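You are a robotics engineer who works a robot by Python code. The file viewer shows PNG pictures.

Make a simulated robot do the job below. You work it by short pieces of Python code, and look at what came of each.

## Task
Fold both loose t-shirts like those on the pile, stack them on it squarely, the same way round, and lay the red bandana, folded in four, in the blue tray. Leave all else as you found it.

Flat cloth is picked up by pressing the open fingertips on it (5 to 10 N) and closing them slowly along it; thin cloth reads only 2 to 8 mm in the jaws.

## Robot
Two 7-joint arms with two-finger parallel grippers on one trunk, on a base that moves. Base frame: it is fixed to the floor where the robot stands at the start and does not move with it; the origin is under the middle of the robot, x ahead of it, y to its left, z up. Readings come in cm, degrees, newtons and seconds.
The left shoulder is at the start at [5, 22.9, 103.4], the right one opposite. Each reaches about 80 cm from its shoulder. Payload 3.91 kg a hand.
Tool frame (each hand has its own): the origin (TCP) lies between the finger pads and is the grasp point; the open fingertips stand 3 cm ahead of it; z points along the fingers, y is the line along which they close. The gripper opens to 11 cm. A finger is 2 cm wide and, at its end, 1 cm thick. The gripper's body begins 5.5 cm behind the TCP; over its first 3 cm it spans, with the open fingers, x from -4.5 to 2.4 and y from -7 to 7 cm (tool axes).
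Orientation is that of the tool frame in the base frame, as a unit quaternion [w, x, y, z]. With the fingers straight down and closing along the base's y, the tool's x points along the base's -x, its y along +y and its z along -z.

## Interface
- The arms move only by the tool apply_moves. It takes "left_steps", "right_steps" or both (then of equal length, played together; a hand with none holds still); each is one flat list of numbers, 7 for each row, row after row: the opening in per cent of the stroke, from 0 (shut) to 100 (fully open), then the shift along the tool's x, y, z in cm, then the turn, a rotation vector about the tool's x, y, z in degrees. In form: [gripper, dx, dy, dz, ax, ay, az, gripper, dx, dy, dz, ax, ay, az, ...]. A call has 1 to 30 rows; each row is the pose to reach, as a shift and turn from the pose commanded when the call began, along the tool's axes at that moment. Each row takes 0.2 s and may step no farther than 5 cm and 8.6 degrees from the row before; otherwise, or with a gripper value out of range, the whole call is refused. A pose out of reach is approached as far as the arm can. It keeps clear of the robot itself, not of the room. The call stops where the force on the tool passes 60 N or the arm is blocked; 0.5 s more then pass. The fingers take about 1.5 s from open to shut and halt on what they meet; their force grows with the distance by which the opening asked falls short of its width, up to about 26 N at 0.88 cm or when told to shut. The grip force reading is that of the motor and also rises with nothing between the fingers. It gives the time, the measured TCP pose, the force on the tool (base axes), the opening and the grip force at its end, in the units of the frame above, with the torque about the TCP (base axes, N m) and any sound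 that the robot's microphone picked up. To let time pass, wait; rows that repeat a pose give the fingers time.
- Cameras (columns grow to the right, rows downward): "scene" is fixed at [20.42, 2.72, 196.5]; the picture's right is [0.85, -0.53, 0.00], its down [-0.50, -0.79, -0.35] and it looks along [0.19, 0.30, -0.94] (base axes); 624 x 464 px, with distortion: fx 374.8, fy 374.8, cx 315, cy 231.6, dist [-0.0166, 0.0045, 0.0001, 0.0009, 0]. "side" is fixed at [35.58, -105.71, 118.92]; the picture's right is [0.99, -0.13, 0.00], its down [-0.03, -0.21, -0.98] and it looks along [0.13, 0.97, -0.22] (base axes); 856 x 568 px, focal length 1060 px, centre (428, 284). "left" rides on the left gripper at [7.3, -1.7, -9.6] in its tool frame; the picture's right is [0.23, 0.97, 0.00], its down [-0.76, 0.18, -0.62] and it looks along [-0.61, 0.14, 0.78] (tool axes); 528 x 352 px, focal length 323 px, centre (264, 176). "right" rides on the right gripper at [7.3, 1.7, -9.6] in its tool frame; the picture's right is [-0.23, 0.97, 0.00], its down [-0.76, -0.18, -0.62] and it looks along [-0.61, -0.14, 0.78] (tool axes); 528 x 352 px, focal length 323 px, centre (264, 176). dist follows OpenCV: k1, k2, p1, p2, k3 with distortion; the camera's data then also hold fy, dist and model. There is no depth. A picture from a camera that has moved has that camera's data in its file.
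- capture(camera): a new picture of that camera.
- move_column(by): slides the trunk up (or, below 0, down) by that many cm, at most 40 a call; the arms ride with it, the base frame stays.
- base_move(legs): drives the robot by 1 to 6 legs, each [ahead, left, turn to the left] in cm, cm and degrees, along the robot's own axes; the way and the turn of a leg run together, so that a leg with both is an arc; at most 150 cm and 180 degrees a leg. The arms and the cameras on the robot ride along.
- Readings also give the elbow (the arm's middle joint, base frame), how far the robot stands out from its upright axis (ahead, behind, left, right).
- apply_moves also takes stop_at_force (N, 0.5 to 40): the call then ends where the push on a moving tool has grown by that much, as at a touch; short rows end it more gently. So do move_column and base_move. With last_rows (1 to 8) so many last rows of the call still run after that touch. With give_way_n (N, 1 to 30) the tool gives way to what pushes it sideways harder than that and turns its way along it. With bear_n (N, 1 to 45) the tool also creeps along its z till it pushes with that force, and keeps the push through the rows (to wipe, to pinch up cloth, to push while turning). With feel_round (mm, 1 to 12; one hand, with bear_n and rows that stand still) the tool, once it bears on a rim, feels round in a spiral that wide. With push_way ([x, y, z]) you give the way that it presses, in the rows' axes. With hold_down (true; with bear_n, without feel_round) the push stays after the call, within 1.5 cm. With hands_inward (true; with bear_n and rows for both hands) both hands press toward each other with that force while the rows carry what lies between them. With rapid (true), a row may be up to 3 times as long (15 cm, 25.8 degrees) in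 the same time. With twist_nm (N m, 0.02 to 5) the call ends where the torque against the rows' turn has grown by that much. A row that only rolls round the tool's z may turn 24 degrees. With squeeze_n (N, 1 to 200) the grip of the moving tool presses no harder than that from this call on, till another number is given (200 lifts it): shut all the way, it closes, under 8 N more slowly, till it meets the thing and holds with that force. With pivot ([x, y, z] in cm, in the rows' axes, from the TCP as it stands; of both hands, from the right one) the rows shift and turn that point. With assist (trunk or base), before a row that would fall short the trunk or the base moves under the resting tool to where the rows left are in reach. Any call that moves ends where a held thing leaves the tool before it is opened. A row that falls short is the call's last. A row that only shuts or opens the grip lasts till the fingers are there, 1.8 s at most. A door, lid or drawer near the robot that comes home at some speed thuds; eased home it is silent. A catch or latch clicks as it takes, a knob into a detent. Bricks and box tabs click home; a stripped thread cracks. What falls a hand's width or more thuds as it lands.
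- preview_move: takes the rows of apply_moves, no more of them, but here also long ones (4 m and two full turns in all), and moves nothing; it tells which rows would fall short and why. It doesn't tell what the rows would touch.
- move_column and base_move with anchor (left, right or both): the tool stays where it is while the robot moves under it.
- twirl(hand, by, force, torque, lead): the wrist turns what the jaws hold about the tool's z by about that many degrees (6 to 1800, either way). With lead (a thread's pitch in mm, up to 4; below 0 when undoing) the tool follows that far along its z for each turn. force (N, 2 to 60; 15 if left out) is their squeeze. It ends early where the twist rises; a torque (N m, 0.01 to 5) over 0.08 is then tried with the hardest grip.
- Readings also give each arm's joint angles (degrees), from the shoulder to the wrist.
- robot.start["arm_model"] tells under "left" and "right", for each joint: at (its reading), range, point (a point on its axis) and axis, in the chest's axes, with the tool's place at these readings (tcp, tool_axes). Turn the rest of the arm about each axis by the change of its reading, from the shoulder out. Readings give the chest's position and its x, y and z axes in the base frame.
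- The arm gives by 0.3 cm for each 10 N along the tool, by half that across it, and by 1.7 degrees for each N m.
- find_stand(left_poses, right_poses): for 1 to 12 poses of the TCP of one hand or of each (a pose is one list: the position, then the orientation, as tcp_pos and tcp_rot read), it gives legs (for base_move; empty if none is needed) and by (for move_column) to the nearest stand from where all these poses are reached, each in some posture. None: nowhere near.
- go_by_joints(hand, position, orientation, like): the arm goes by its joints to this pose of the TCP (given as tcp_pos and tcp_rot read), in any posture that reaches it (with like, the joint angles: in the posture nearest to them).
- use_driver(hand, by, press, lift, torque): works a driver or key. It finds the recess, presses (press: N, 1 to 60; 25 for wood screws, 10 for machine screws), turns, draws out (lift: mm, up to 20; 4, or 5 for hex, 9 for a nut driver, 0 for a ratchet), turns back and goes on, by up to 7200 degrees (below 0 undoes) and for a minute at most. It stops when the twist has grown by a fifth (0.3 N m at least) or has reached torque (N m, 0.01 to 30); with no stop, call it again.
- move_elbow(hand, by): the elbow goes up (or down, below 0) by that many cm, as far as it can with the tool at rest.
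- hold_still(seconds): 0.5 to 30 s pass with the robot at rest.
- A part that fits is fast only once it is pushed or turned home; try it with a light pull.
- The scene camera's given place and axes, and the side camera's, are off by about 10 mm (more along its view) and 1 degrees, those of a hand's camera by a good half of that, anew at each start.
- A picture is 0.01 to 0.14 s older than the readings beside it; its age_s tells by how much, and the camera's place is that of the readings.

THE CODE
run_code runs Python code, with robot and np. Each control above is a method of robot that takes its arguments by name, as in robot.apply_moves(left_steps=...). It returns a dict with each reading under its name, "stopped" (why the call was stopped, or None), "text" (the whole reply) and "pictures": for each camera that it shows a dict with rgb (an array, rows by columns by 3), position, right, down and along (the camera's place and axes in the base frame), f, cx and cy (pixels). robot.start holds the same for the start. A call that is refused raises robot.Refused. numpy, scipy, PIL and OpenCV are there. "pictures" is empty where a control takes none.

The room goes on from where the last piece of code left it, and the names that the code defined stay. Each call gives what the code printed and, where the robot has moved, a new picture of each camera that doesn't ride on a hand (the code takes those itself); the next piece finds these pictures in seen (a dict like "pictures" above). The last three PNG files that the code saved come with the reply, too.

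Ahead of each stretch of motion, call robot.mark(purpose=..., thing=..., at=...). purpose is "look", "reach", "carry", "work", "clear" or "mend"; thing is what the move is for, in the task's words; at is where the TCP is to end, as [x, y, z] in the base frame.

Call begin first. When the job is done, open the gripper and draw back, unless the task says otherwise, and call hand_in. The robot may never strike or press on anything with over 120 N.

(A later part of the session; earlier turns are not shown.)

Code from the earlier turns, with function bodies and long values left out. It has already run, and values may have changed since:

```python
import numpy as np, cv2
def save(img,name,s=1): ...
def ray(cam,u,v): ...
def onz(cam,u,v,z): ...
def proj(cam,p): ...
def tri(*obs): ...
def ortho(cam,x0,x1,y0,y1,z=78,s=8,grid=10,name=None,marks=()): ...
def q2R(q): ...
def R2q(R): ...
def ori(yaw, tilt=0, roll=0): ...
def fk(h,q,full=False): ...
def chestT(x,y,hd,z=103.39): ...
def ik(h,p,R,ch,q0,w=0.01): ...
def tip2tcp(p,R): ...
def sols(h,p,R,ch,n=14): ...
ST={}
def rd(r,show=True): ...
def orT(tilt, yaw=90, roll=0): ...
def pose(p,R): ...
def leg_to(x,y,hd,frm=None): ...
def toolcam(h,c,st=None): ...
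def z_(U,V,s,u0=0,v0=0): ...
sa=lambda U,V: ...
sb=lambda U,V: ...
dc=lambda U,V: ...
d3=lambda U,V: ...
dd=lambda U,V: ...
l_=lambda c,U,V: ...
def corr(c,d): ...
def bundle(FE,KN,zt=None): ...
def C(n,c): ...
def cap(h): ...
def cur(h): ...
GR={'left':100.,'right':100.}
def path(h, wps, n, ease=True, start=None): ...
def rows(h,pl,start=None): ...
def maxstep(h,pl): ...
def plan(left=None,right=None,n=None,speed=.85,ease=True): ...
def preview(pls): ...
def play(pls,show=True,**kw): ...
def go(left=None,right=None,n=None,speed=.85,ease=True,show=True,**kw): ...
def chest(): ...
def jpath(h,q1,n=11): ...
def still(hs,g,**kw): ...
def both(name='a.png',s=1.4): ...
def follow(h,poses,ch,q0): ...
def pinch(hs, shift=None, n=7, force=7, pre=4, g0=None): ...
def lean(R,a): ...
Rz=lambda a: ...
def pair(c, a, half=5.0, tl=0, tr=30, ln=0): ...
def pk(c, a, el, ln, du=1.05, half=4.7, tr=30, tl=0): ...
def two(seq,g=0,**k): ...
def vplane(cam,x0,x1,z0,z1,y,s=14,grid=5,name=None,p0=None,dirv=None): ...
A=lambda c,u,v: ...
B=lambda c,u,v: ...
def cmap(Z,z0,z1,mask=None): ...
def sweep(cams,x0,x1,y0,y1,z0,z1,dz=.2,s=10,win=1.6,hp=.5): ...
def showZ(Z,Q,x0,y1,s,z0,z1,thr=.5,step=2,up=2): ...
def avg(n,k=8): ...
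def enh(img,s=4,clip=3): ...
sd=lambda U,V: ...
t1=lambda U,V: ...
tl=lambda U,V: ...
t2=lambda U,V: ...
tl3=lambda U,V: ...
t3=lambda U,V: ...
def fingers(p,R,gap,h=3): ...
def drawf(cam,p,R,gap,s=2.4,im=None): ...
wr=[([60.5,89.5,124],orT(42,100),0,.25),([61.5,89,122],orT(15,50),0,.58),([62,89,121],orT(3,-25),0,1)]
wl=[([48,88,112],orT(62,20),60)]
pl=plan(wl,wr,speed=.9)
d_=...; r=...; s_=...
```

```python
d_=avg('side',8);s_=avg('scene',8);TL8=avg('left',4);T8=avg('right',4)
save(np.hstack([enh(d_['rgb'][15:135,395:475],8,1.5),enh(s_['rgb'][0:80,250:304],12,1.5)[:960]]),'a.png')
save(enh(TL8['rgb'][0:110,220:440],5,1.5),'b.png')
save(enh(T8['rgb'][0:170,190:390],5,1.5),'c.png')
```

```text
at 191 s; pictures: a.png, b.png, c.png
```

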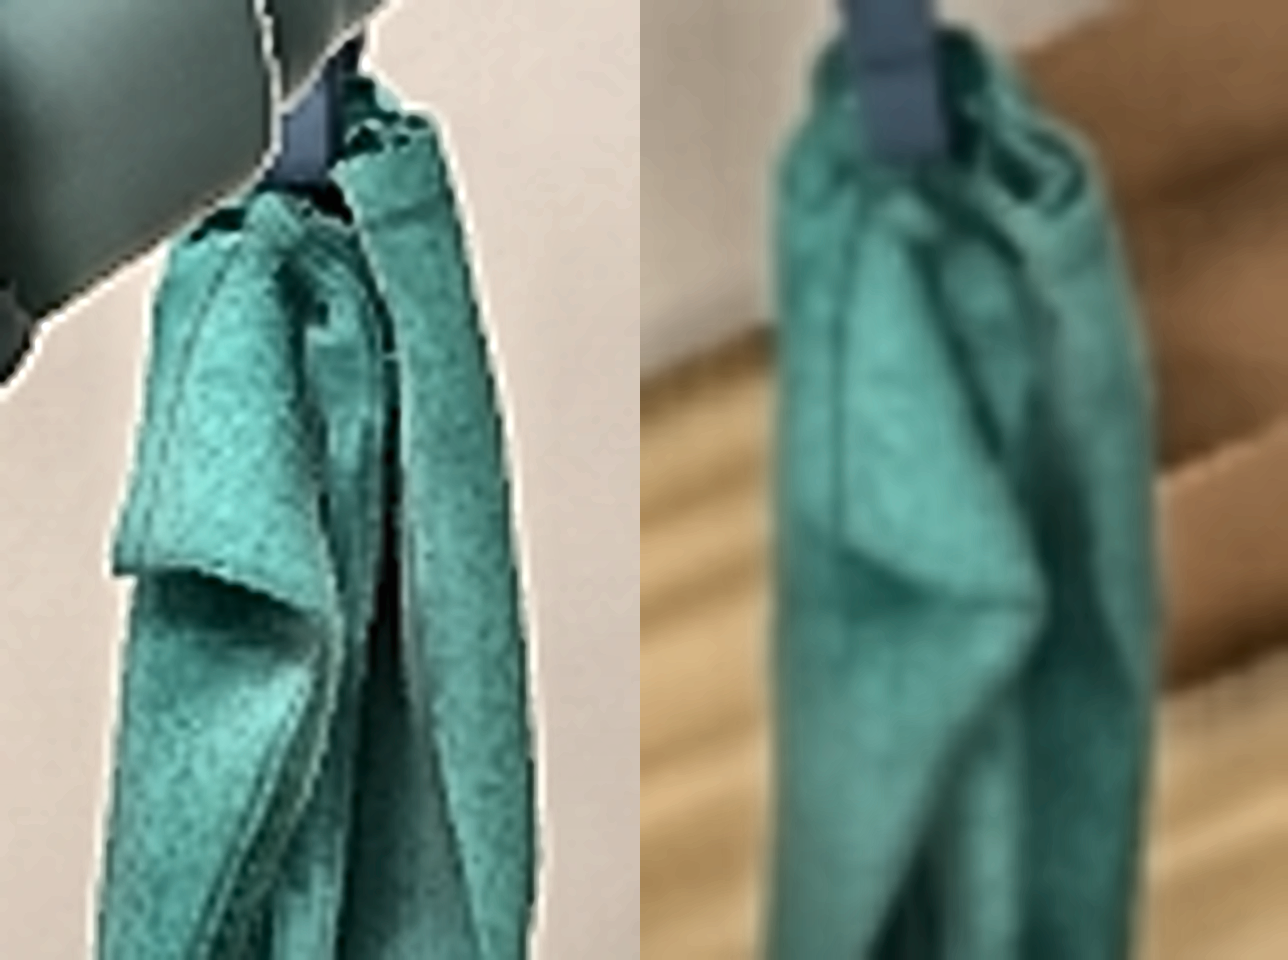

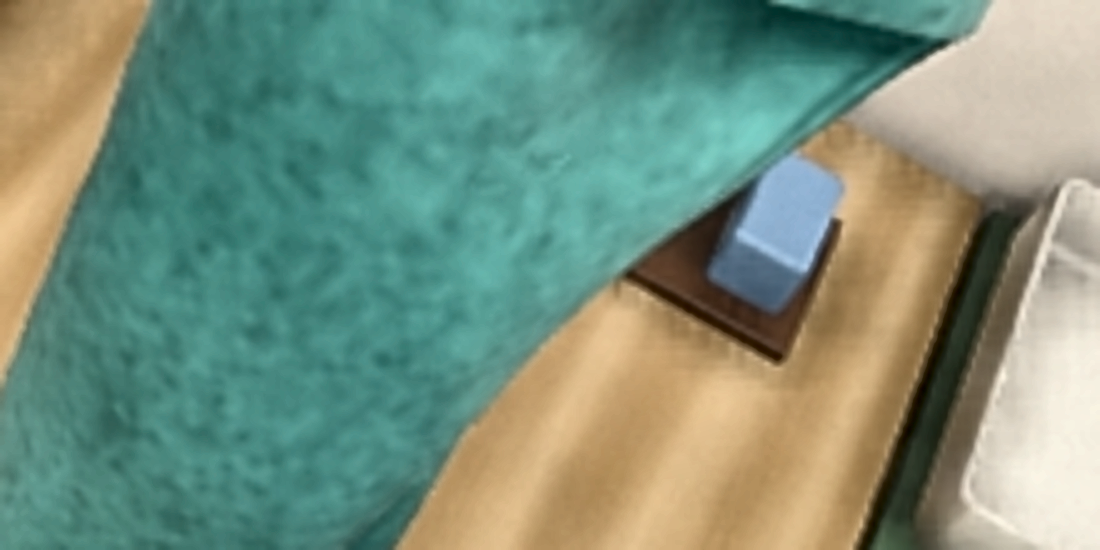

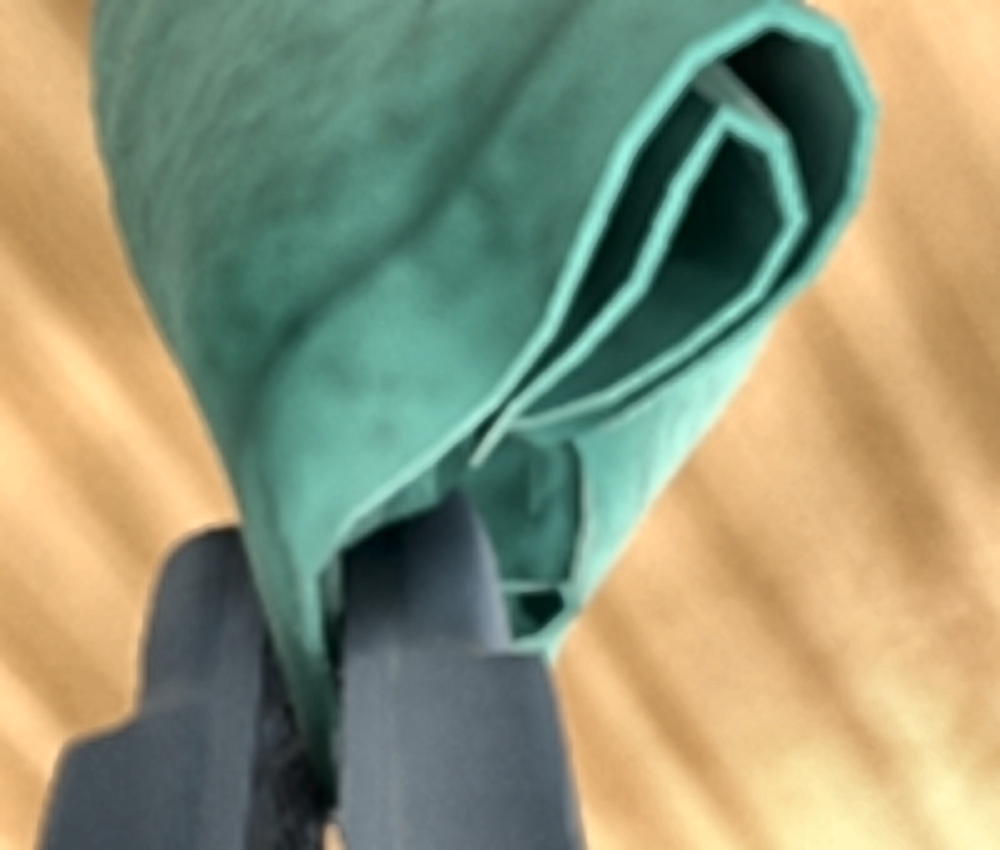

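```python
sd=lambda U,V:(d_,*z_(U,V,8,395,15));ss=lambda U,V:(s_,*z_(U-640,V,12,250,0));tl=lambda U,V:(TL8,*z_(U,V,5,220,0))
print('corner',tri(sd(114,574),tl(772,2)),tri(sd(114,574),ss(805,528)),'stitch end',tri(sd(150,572),ss(838,545)))
print('fold',tri(sd(332,612),tl(975,33)),tri(sd(332,612),ss(1040,595),tl(975,33)))
print('top',tri(sd(262,205),ss(890,200)),'stitch top',tri(sd(215,275),ss(850,240)))
print('corner2',tri(sd(335,160),(T8,*z_(520,640,5,190,0))))
o,d=ray(*tl(772,2));print(o,d)
```

```text
corner (array([ 57.81,  86.75, 112.28]), [0.12, 0.12]) (array([ 57.98,  88.44, 112.13]), [0.05, 0.05]) stitch end (array([ 58.55,  87.52, 112.15]), [0.11, 0.11])
fold (array([ 62.14,  84.18, 111.06]), [0.43, 0.43]) (array([ 62.19,  84.25, 111.11]), [0.36, 0.15, 0.5])
top (array([ 61.21,  87.96, 120.29]), [0.06, 0.06]) stitch top (array([ 60.4 ,  88.98, 118.79]), [0.08, 0.08])
corner2 (array([ 62.14,  87.79, 121.67]), [0.85, 0.85])
[ 40.95513932  87.5324378  122.93913604] [ 0.84751239 -0.0391981  -0.52932624]
at 191 s; pictures: none, as the robot has not moved
```

```python
robot.mark(purpose='reach',thing='teal t-shirt, hem corner',at=[51,85,113.3])
wr=[([62,89,121],orT(3,20),0)]
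wl=[([54,84.9,113.4],orT(88,0),38)]
pl=plan(wl,wr,speed=.7);r=preview(pl)
if 'every row' in r['text']:
    r=play(pl)
    d_=avg('side',6);s_=avg('scene',6);TL9=avg('left',4)
    save(np.hstack([enh(d_['rgb'][15:135,385:475],8,1.5),enh(s_['rgb'][0:80,240:304],12,1.5)[:960]]),'a.png')
    save(drawf(TL9,[60,84.9,113.4],orT(88,0),4.2),'b.png')
```

```text
10 rows; every row is in reach
t 193.1 stopped: stopped in row 6 (right hand): the arm was blocked; the commanded pose is now the measured one
  left tcp [ 47.65  86.17 112.47] tip [ 50.45  86.75 111.55] z [ 0.93  0.19 -0.31] F [0.3, -0.3, 0.0] gap 5.11 grip 0.0 q [94.8, 31.6, -97.7, 131.6, -162.5, 48.2, 84.2] elb [4.8, 98.69, 121.7]
  right tcp [ 61.75  89.09 122.96] tip [ 61.91  89.09 119.96] z [ 0.05 -0.   -1.  ] F [0.0, 0.1, -0.8] gap 0.44 grip 26.0 q [121.0, 31.3, -96.7, 78.6, -68.6, 105.6, 118.7] elb [69.91, 61.71, 133.7]
  base [24.08, 52.67, 63.1] chest [23.65, 52.86, 119.71]
time: 193.1
left_tcp_pos: [47.65, 86.17, 112.47]
left_tcp_rot: [-0.053, 0.803, 0.091, 0.587]
left_wrist_force: [0.3, -0.3, 0.0]
left_moment: [0.0, -0.03, 0.09]
left_finger_gap: 5.11
left_grasp_force: 0.0
left_joint angles: [94.8, 31.6, -97.7, 131.6, -162.5, 48.2, 84.2]
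left_elbow: [4.8, 98.69, 121.7]
right_tcp_pos: [61.75, 89.09, 122.96]
right_tcp_rot: [-0.001, 0.998, -0.066, 0.026]
right_wrist_fo
at 194 s; pictures: scene, side, a.png, b.png
```

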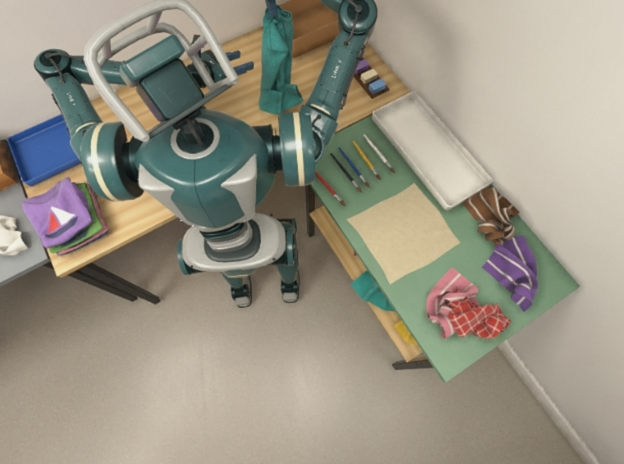

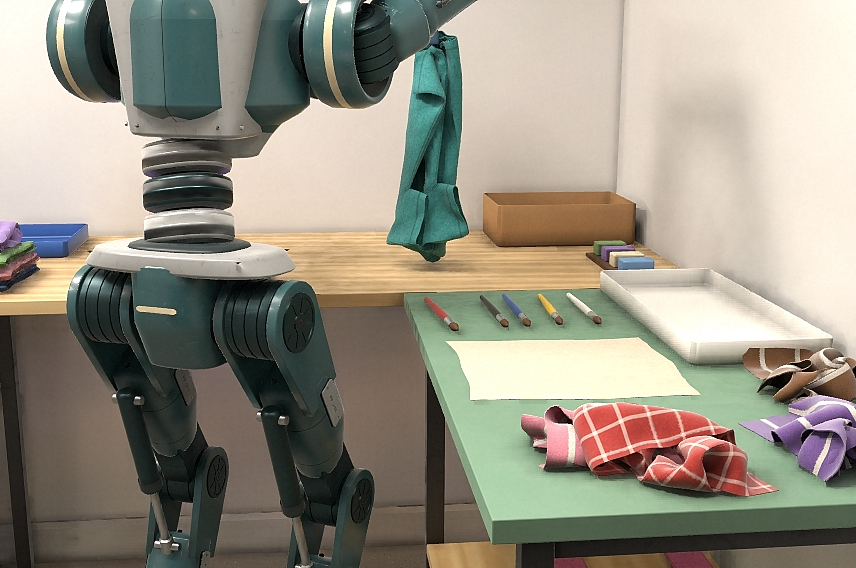

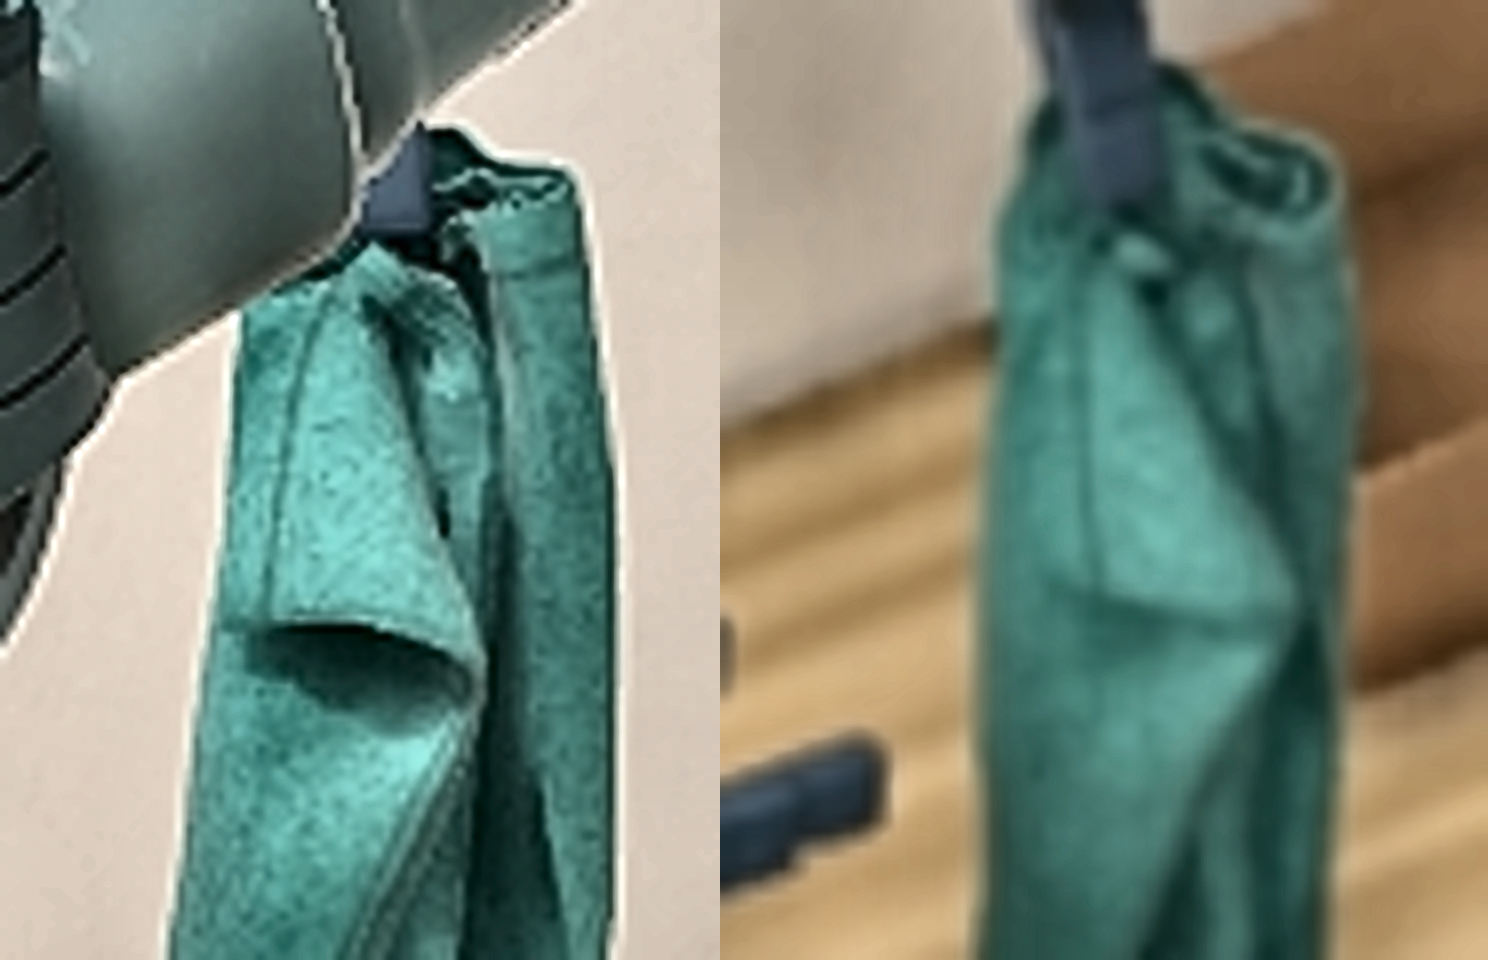

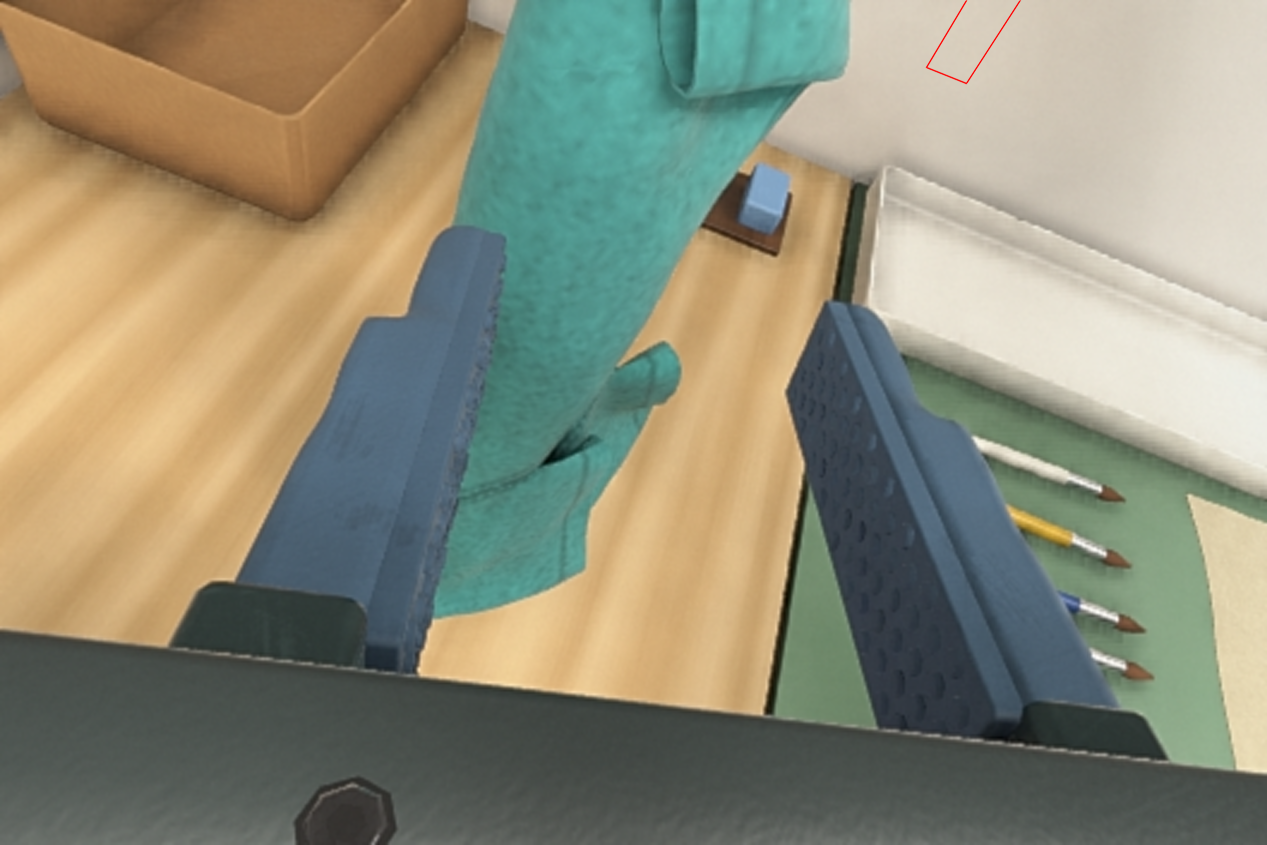

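```python
GR['left']=46.5
sd=lambda U,V:(d_,*z_(U,V,8,385,15));tl=lambda U,V:(TL9,*z_(U,V,2.4))
c,e=tri(sd(228,632),tl(690,97));print('corner',c,e,'nose',tri(sd(482,672),tl(842,78)))
def atx(cam,u,v,x):
    o,d=ray(cam,u,v);return (o+d*(x-o[0])/d[0]).round(2)
print('inner edge',atx(*tl(662,40),c[0]+.3),'outer edge',atx(*tl(697,40),c[0]+.1),'body left',atx(*tl(495,50),61))
follow('left',[([55,86,113.5],orT(68,0)),([60.8,86,111.9],orT(68,0)),([60.8,85,111.9],orT(68,0))],chest(),ST['left_joint angles'])
```

```text
corner [ 58.52  87.66 110.67] [0.2, 0.2] nose (array([ 63.76,  83.88, 109.83]), [0.31, 0.31])
inner edge [ 58.82  88.7  111.32] outer edge [ 58.62  87.93 111.73] body left [ 61.    93.27 108.06]
   left [ 55.  86. 114.] [ 108.   25. -104.  119. -146.   27.   75.] err 0.00 elbow [  8.  97. 128.] wrist [ 35.  86. 122.]
   left [ 61.  86. 112.] [ 104.   15. -104.  107. -147.   26.   75.] err 0.00 elbow [ 13.  97. 127.] wrist [ 40.  86. 120.]
   left [ 61.  85. 112.] [ 104.   15. -103.  108. -147.   28.   76.] err 0.00 elbow [ 14.  97. 127.] wrist [ 40.  85. 120.]
at 194 s; pictures: none, as the robot has not moved
```

```python
robot.mark(purpose='reach',thing='teal t-shirt, hem corner',at=[58,86.6,112.5])
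pl=plan([([56,86.7,112.3],orT(68,1),51,.55),([61,86.7,111.3],orT(68,0),51,1)],n=9);r=preview(pl)
if 'every row' in r['text']:
    r=play(pl)
    d_=avg('side',4);TL10=avg('left',3)
    save(enh(d_['rgb'][15:135,375:475],8,1.5),'a.png');save(TL10['rgb'],'b.png',2.4)
```

```text
9 rows; every row is in reach
t 196.9 stopped: None
  left tcp [ 58.23  86.66 112.48] tip [ 61.01  86.65 111.36] z [ 0.93 -0.   -0.37] F [0.1, -0.1, -0.1] gap 5.59 grip 0.0 q [102.7, 15.6, -103.4, 105.8, -145.5, 24.9, 72.4] elb [13.1, 97.1, 125.9]
  right tcp [ 61.76  89.07 122.94] tip [ 61.91  89.07 119.94] z [ 0.05 -0.   -1.  ] F [0.2, -0.3, -0.5] gap 0.44 grip 26.1 q [121.0, 31.3, -96.7, 78.6, -68.5, 105.6, 118.8] elb [69.9, 61.69, 133.6]
  base [24.09, 52.66, 63.1] chest [23.67, 52.88, 119.62]
at 199 s; pictures: scene, side, a.png, b.png
```

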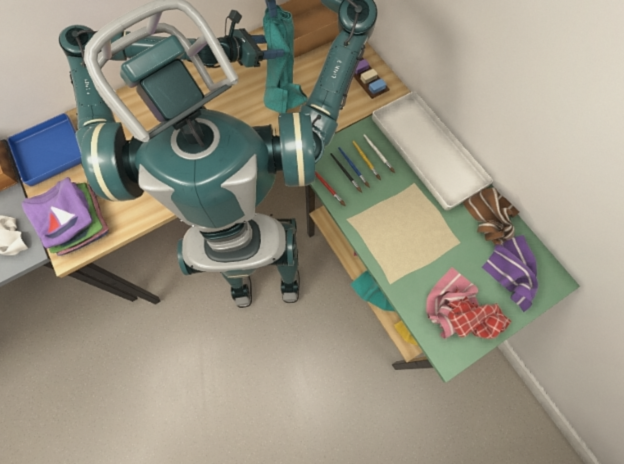

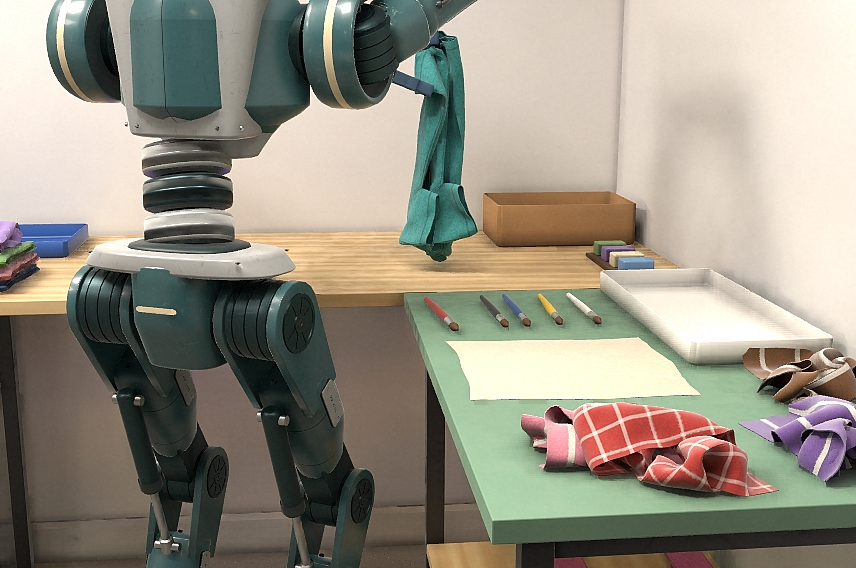

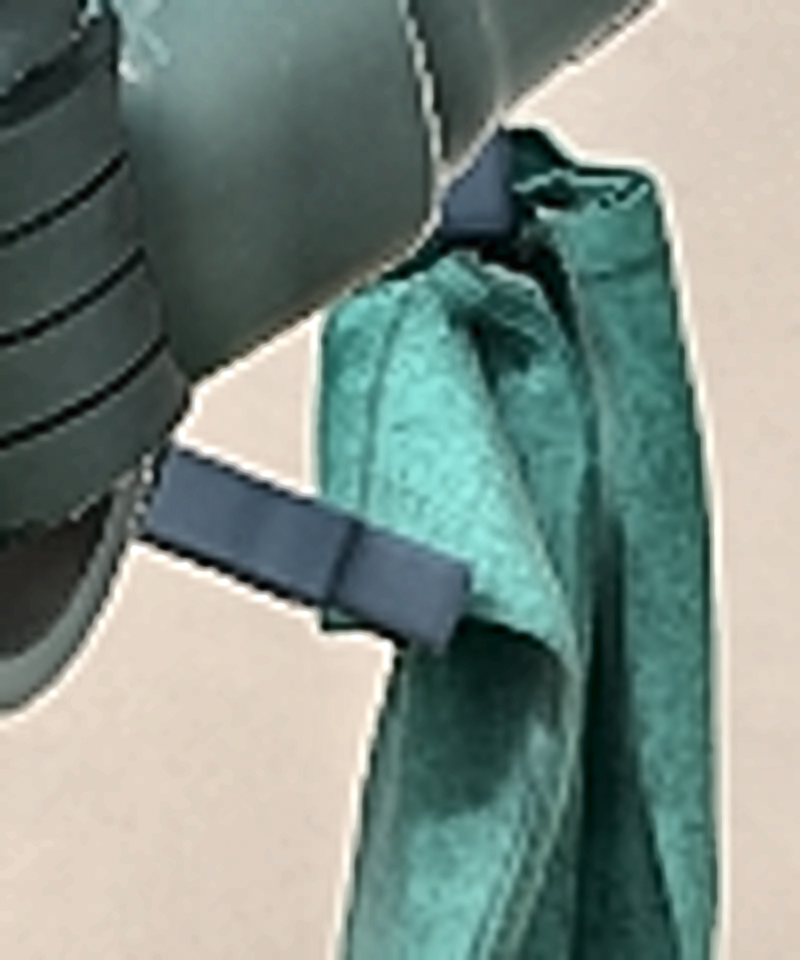

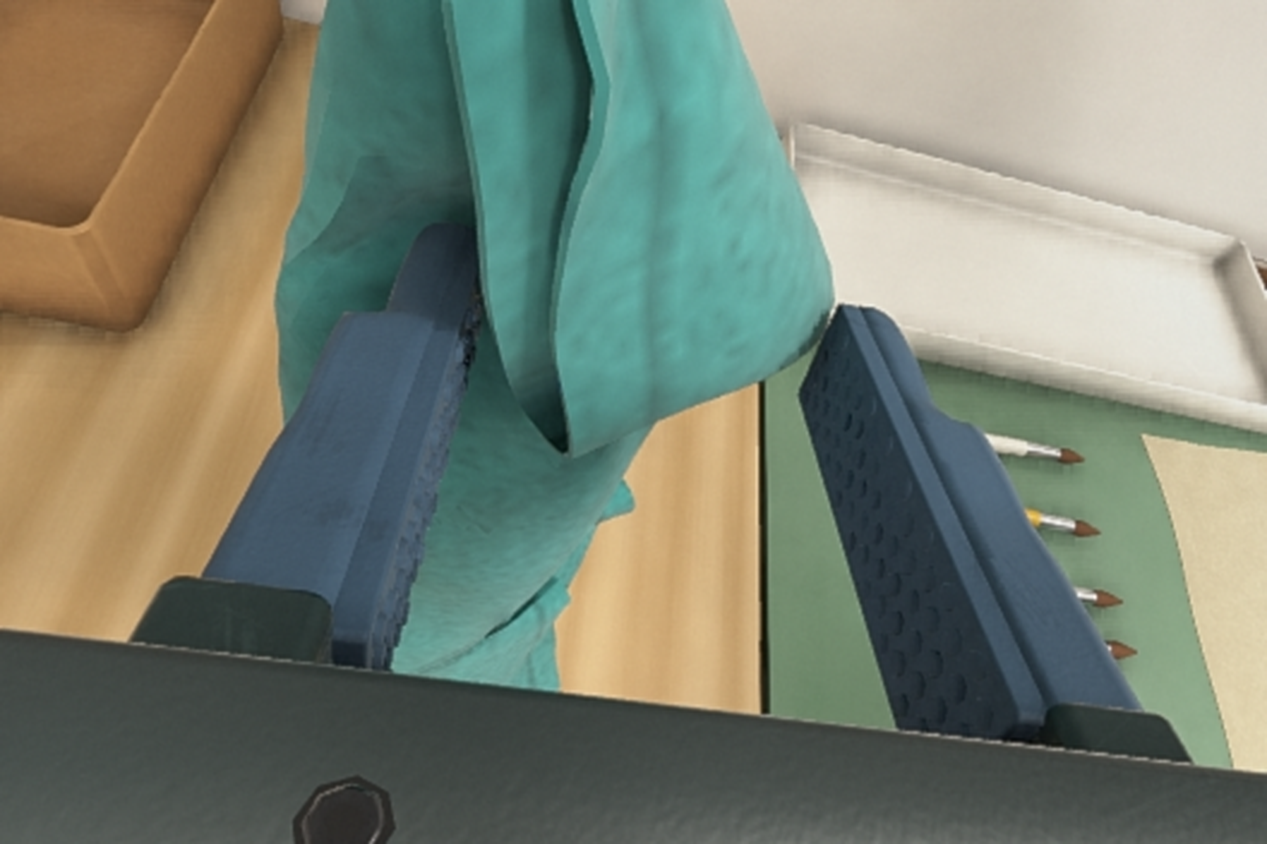

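```python
r=go([([61.1,85.6,111.6],orT(68,0),0)],n=7,ease=False,show=False)
r=still(['left'],[0])
TL11=cap('left');save(TL11['rgb'],'c.png',1.5)
if .1<r['left_finger_gap']<.7:
    robot.mark(purpose='work',thing='teal t-shirt, hang it from its hem corner',at=[57,87,136])
    wr=[([62.3,89,120.3],orT(3,-7),30,.1),([68,88,123],orT(8,10),45,.25),([76,83,120],orT(30,70),55,.6),([75,77,109],orT(62,130),60,1)]
    wl=[([61.1,85.6,111.6],orT(68,0),0,.2),([59.5,86,120],orT(67,4),0,.55),([60,88,135],orT(65,12),0,1)]
    pl=plan(wl,wr,speed=.95);r=preview(pl)
    if 'every row' in r['text']:
        r=play(pl)
        d_=avg('side',4);s_=avg('scene',4)
        save(np.hstack([vplane(d_,42,82,74,128,88,s=16),vplane(s_,42,82,74,128,88,s=16)]),'a.png')
        TL12,T12=both('b.png')
```

```text
t 200.7 stopped: None
  left tcp [ 58.32  85.66 112.69] tip [ 61.11  85.66 111.58] z [ 0.93 -0.   -0.37] F [0.4, 0.2, -0.1] gap 0.3 grip 26.0 q [102.1, 15.0, -102.2, 106.9, -146.3, 27.2, 72.7] elb [13.51, 97.1, 125.6]
  right tcp [ 61.77  89.08 122.92] tip [ 61.92  89.08 119.92] z [ 0.05 -0.   -1.  ] F [0.1, -0.3, -0.9] gap 0.44 grip 26.1 q [121.0, 31.3, -96.7, 78.6, -68.5, 105.6, 118.8] elb [69.9, 61.69, 133.6]
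  base [24.09, 52.66, 63.1] chest [23.67, 52.88, 119.62]
28 rows; every row is in reach
t 208.0 stopped: None
  left tcp [ 57.43  87.43 136.21] tip [ 60.09  88.   134.94] z [ 0.89  0.19 -0.42] F [0.3, -0.2, -0.5] gap 0.3 grip 26.1 q [135.1, 12.3, -97.4, 90.6, -86.2, 37.3, 45.4] elb [11.21, 89.29, 141.3]
  right tcp [ 76.66  75.01 110.45] tip [ 74.96  77.04 109.04] z [-0.57  0.68 -0.47] F [-0.4, -0.2, 0.8] gap 6.6 grip 0.1 q [104.6, 90.2, -105.3, 96.2, -31.2, 63.9, -75.8] elb [74.91, 34.71, 119.72]
  base [24.09, 52.66, 63.1] chest [23.68, 52.89, 119.77]
at 209 s; pictures: scene, side, c.png, a.png, b.png
```

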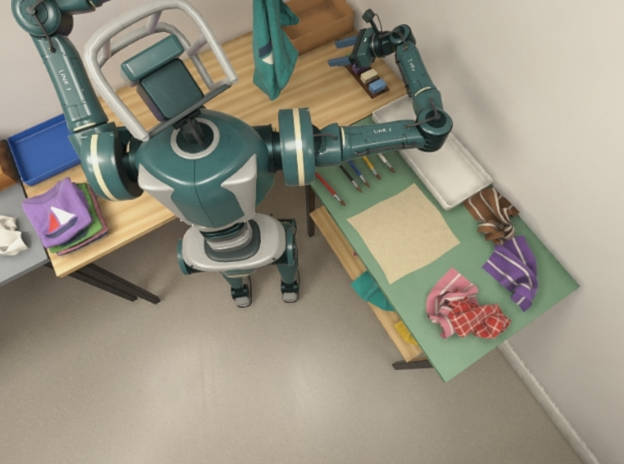

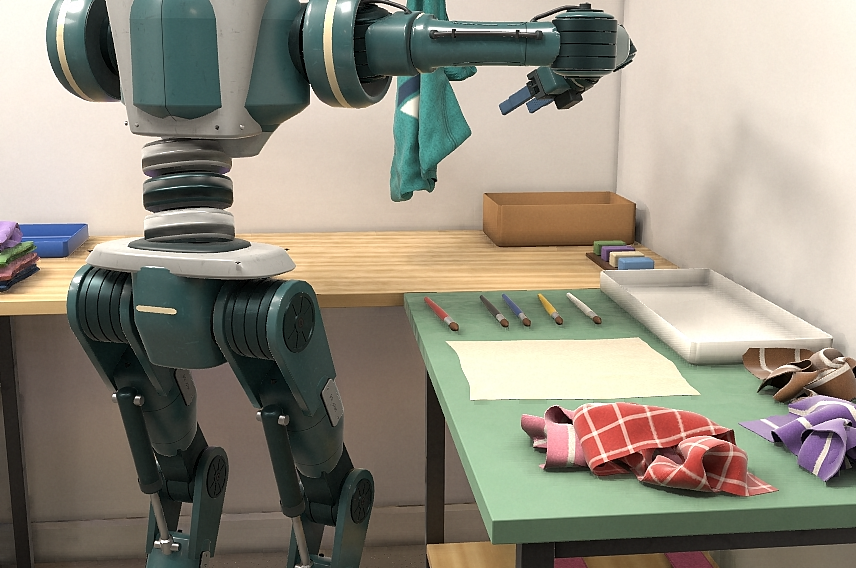

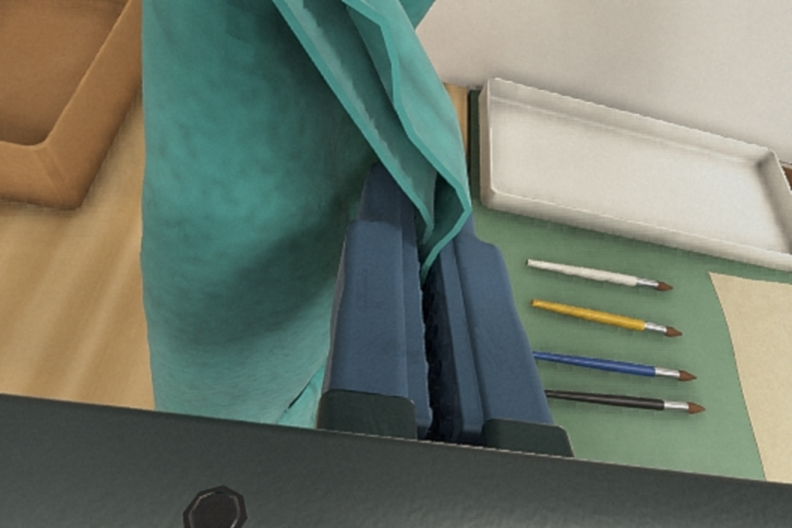

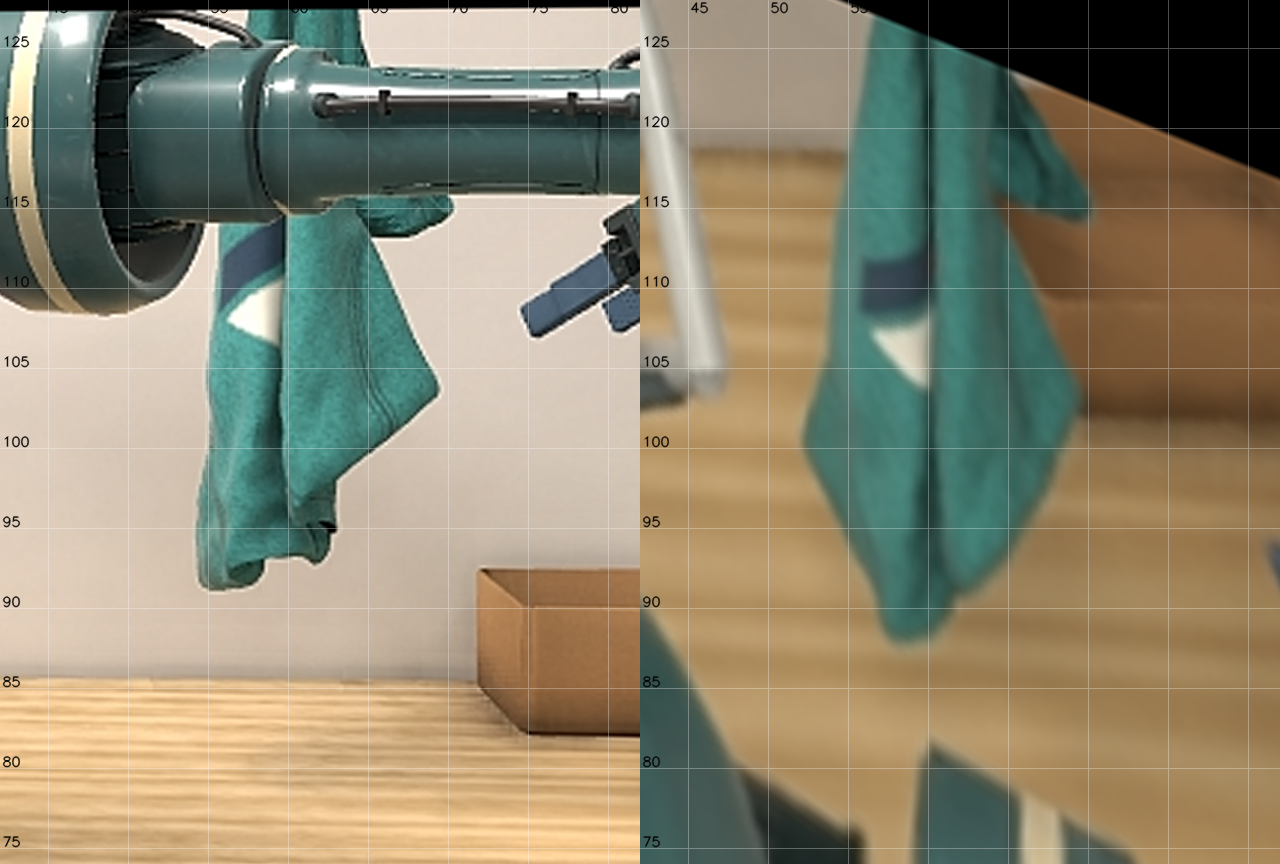

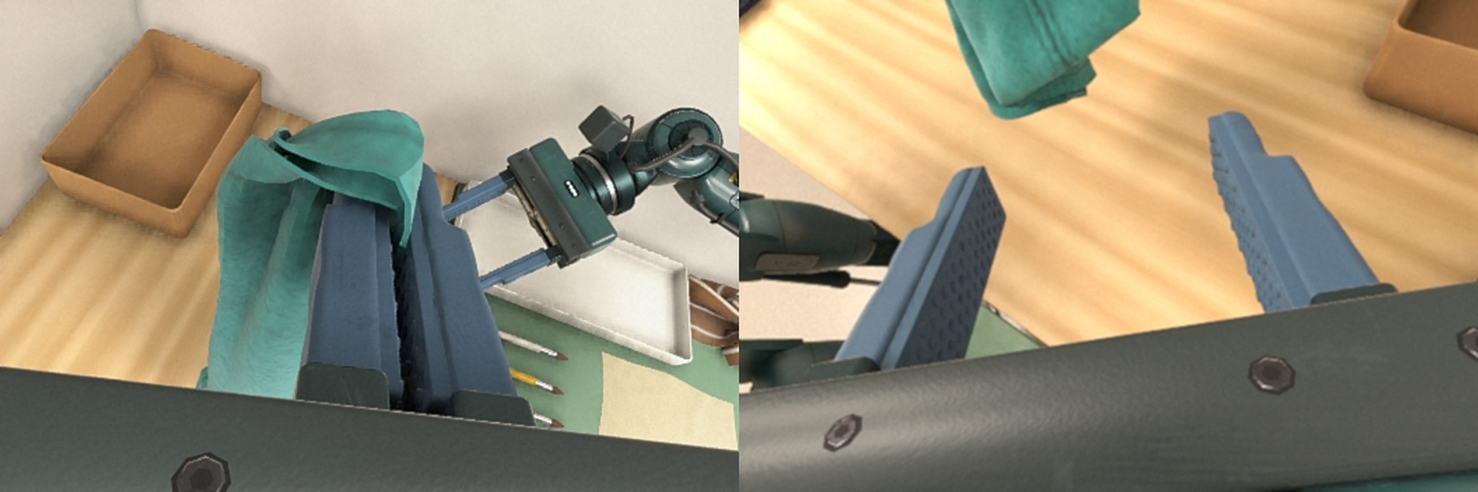

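```python
robot.mark(purpose='reach',thing='teal t-shirt, second hem corner',at=[78,82,110])
pl=plan([([60,88,127],orT(62,12),0)],[([77,83,108.5],orT(66,145),55)],speed=.5);r=preview(pl)
if 'every row' in r['text']:
    r=play(pl)
    d_=avg('side',6);s_=avg('scene',6);T13=avg('right',4)
    save(np.hstack([enh(d_['rgb'][55:175,400:500],8,1.5),enh(s_['rgb'][0:80,262:322],12,1.5)[:960]]),'a.png')
    save(T13['rgb'],'b.png',2.4)
```

```text
5 rows; every row is in reach
t 210.5 stopped: None
  left tcp [ 57.37  87.42 128.46] tip [ 59.95  87.97 127.04] z [ 0.86  0.18 -0.47] F [0.4, 0.1, -0.8] gap 0.3 grip 26.1 q [132.6, 12.1, -103.8, 98.4, -96.7, 32.8, 56.1] elb [11.7, 90.2, 140.21]
  right tcp [ 79.27  81.38 109.68] tip [ 77.03  82.95 108.46] z [-0.75  0.52 -0.41] F [-0.2, -0.4, 0.2] gap 6.0 grip 0.2 q [100.9, 67.7, -111.2, 66.9, -14.9, 81.0, -95.3] elb [77.4, 46.4, 121.59]
  base [24.09, 52.66, 63.1] chest [23.68, 52.89, 119.74]
at 211 s; pictures: scene, side, a.png, b.png
```

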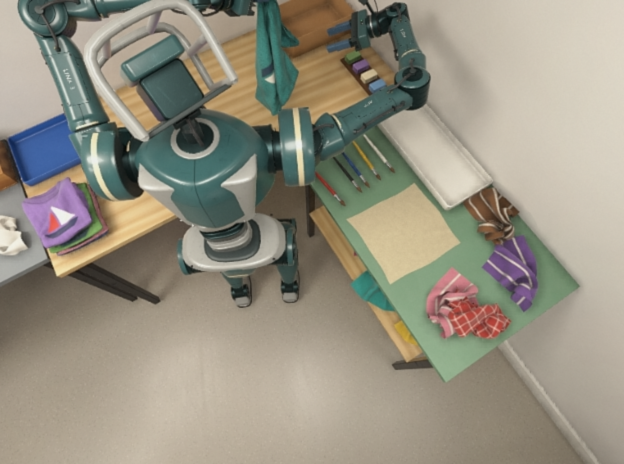

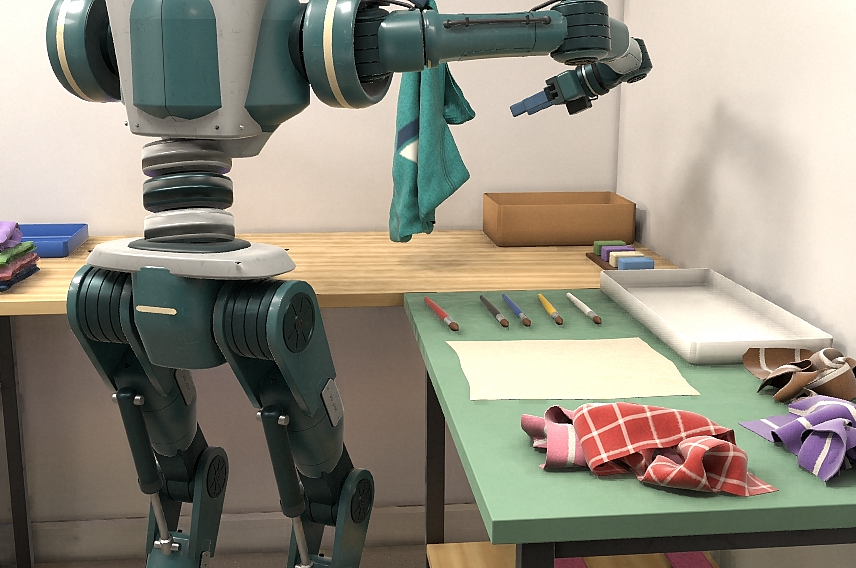

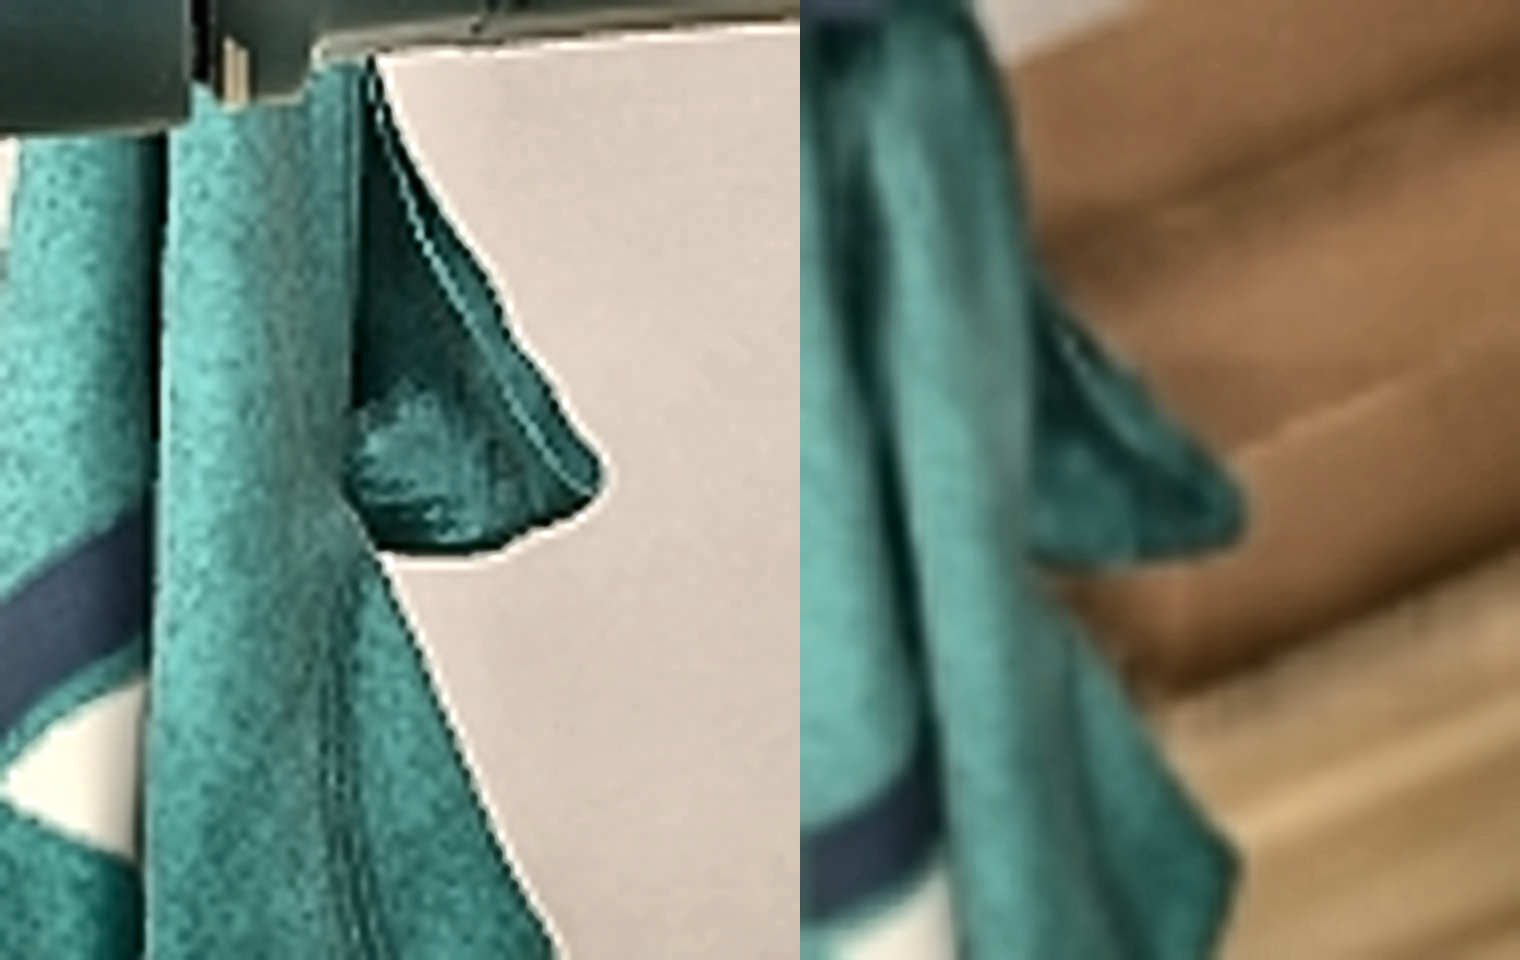

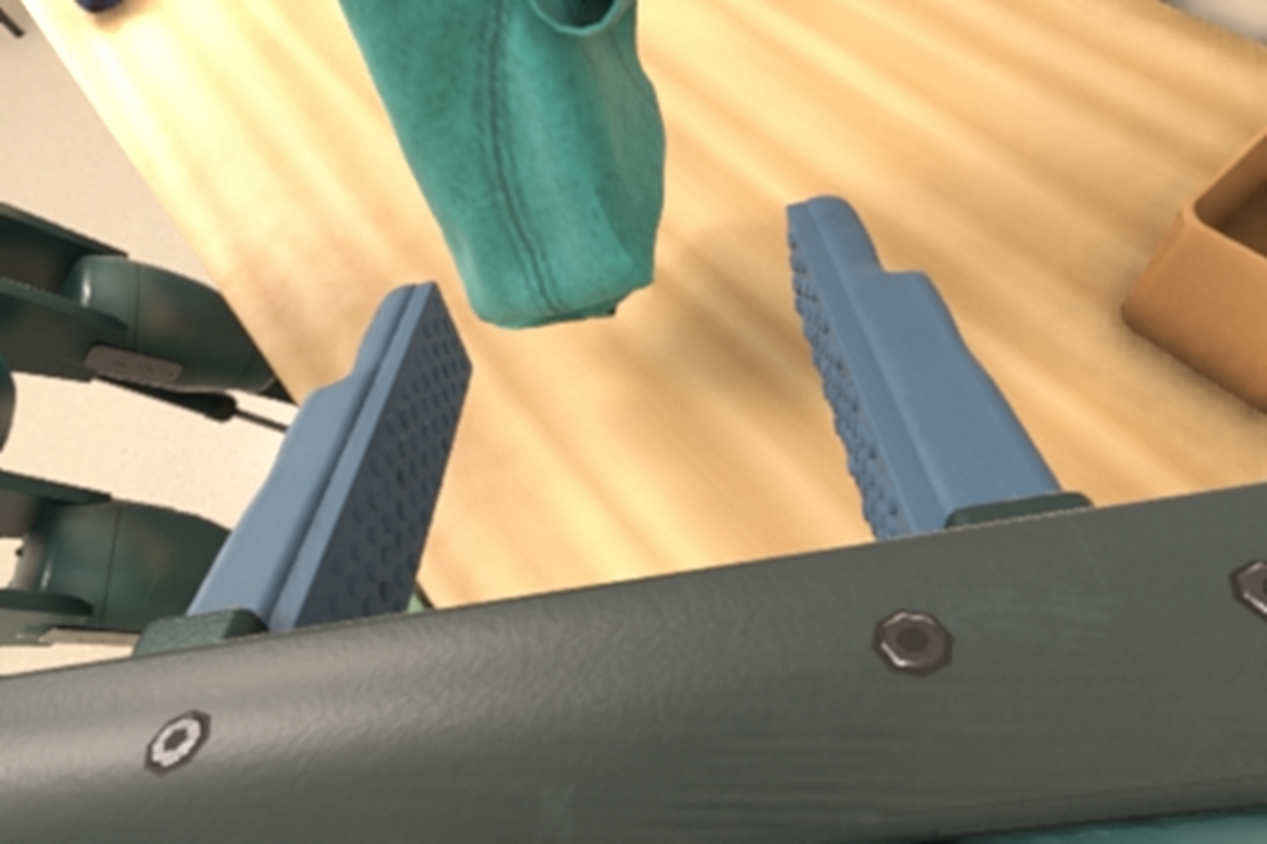

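```python
sd=lambda U,V:(d_,*z_(U,V,8,400,55));ss=lambda U,V:(s_,*z_(U-800,V,12,262,0));t=lambda U,V:(T13,*z_(U,V,2.4))
print('tip',tri(sd(598,492),ss(1238,525),t(583,33)))
print('near edge',tri(sd(420,235),ss(1065,335)),'lower root',tri(sd(385,550),ss(1040,565)),'lower mid',tri(sd(480,548),ss(1140,565)))
print('sleeve tip',tri((d_,469,176),ss(1238,865)))
print(atx(*t(531,2),69.2),atx(*t(630,2),70))
```

```text
tip (array([ 69.74,  87.88, 106.92]), [0.35, 0.12, 0.27])
near edge (array([ 66.27,  90.48, 112.45]), [0.04, 0.04]) lower root (array([ 65.5 ,  91.3 , 105.12]), [0.09, 0.09]) lower mid (array([ 67.57,  89.68, 105.3 ]), [0.0, 0.0])
sleeve tip (array([69.04, 87.63, 95.64]), [0.05, 0.05])
[ 69.2   87.01 108.35] [ 70.    89.12 107.35]
at 211 s; pictures: none, as the robot has not moved
```

```python
robot.mark(purpose='reach',thing='teal t-shirt, second hem corner',at=[70,87.8,107.6])
pl=plan(right=[([72,86.2,107.6],orT(70,142),42,.55),([67.7,89.6,106.7],orT(70,142),42,1)],n=9);r=preview(pl)
if 'every row' in r['text']:
    r=play(pl);T14=cap('right');save(T14['rgb'],'a.png',1.6)
    r=still(['right'],[0]);T15=cap('right');save(T15['rgb'],'b.png',1.6)
```

```text
9 rows; every row is in reach
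t 213.0 stopped: None
  left tcp [ 57.37  87.43 128.48] tip [ 59.95  87.98 127.06] z [ 0.86  0.18 -0.47] F [0.2, 0.2, -0.6] gap 0.3 grip 26.4 q [132.6, 12.1, -103.7, 98.3, -96.6, 32.8, 56.0] elb [11.71, 90.2, 140.11]
  right tcp [ 69.93  87.92 107.78] tip [ 67.69  89.63 106.75] z [-0.75  0.57 -0.34] F [0.1, -0.3, 0.7] gap 4.65 grip 0.1 q [96.4, 64.0, -108.9, 82.5, -11.6, 59.4, -93.0] elb [77.4, 48.5, 120.81]
  base [24.09, 52.66, 63.1] chest [23.66, 52.87, 119.7]
t 213.9 stopped: None
  left tcp [ 57.37  87.43 128.45] tip [ 59.95  87.98 127.03] z [ 0.86  0.18 -0.47] F [0.2, 0.0, -0.6] gap 0.3 grip 26.5 q [132.6, 12.1, -103.8, 98.4, -96.7, 32.8, 56.1] elb [11.71, 90.2, 140.11]
  right tcp [ 69.94  87.92 107.78] tip [ 67.7   89.63 106.75] z [-0.75  0.57 -0.34] F [-0.1, -0.1, 0.7] gap 0.25 grip 25.9 q [96.3, 64.0, -108.9, 82.5, -11.6, 59.4, -93.0] elb [77.41, 48.39, 120.69]
  base [24.09, 52.66, 63.1] chest [23.66, 52.86, 119.71]
at 214 s; pictures: scene, side, a.png, b.png
```

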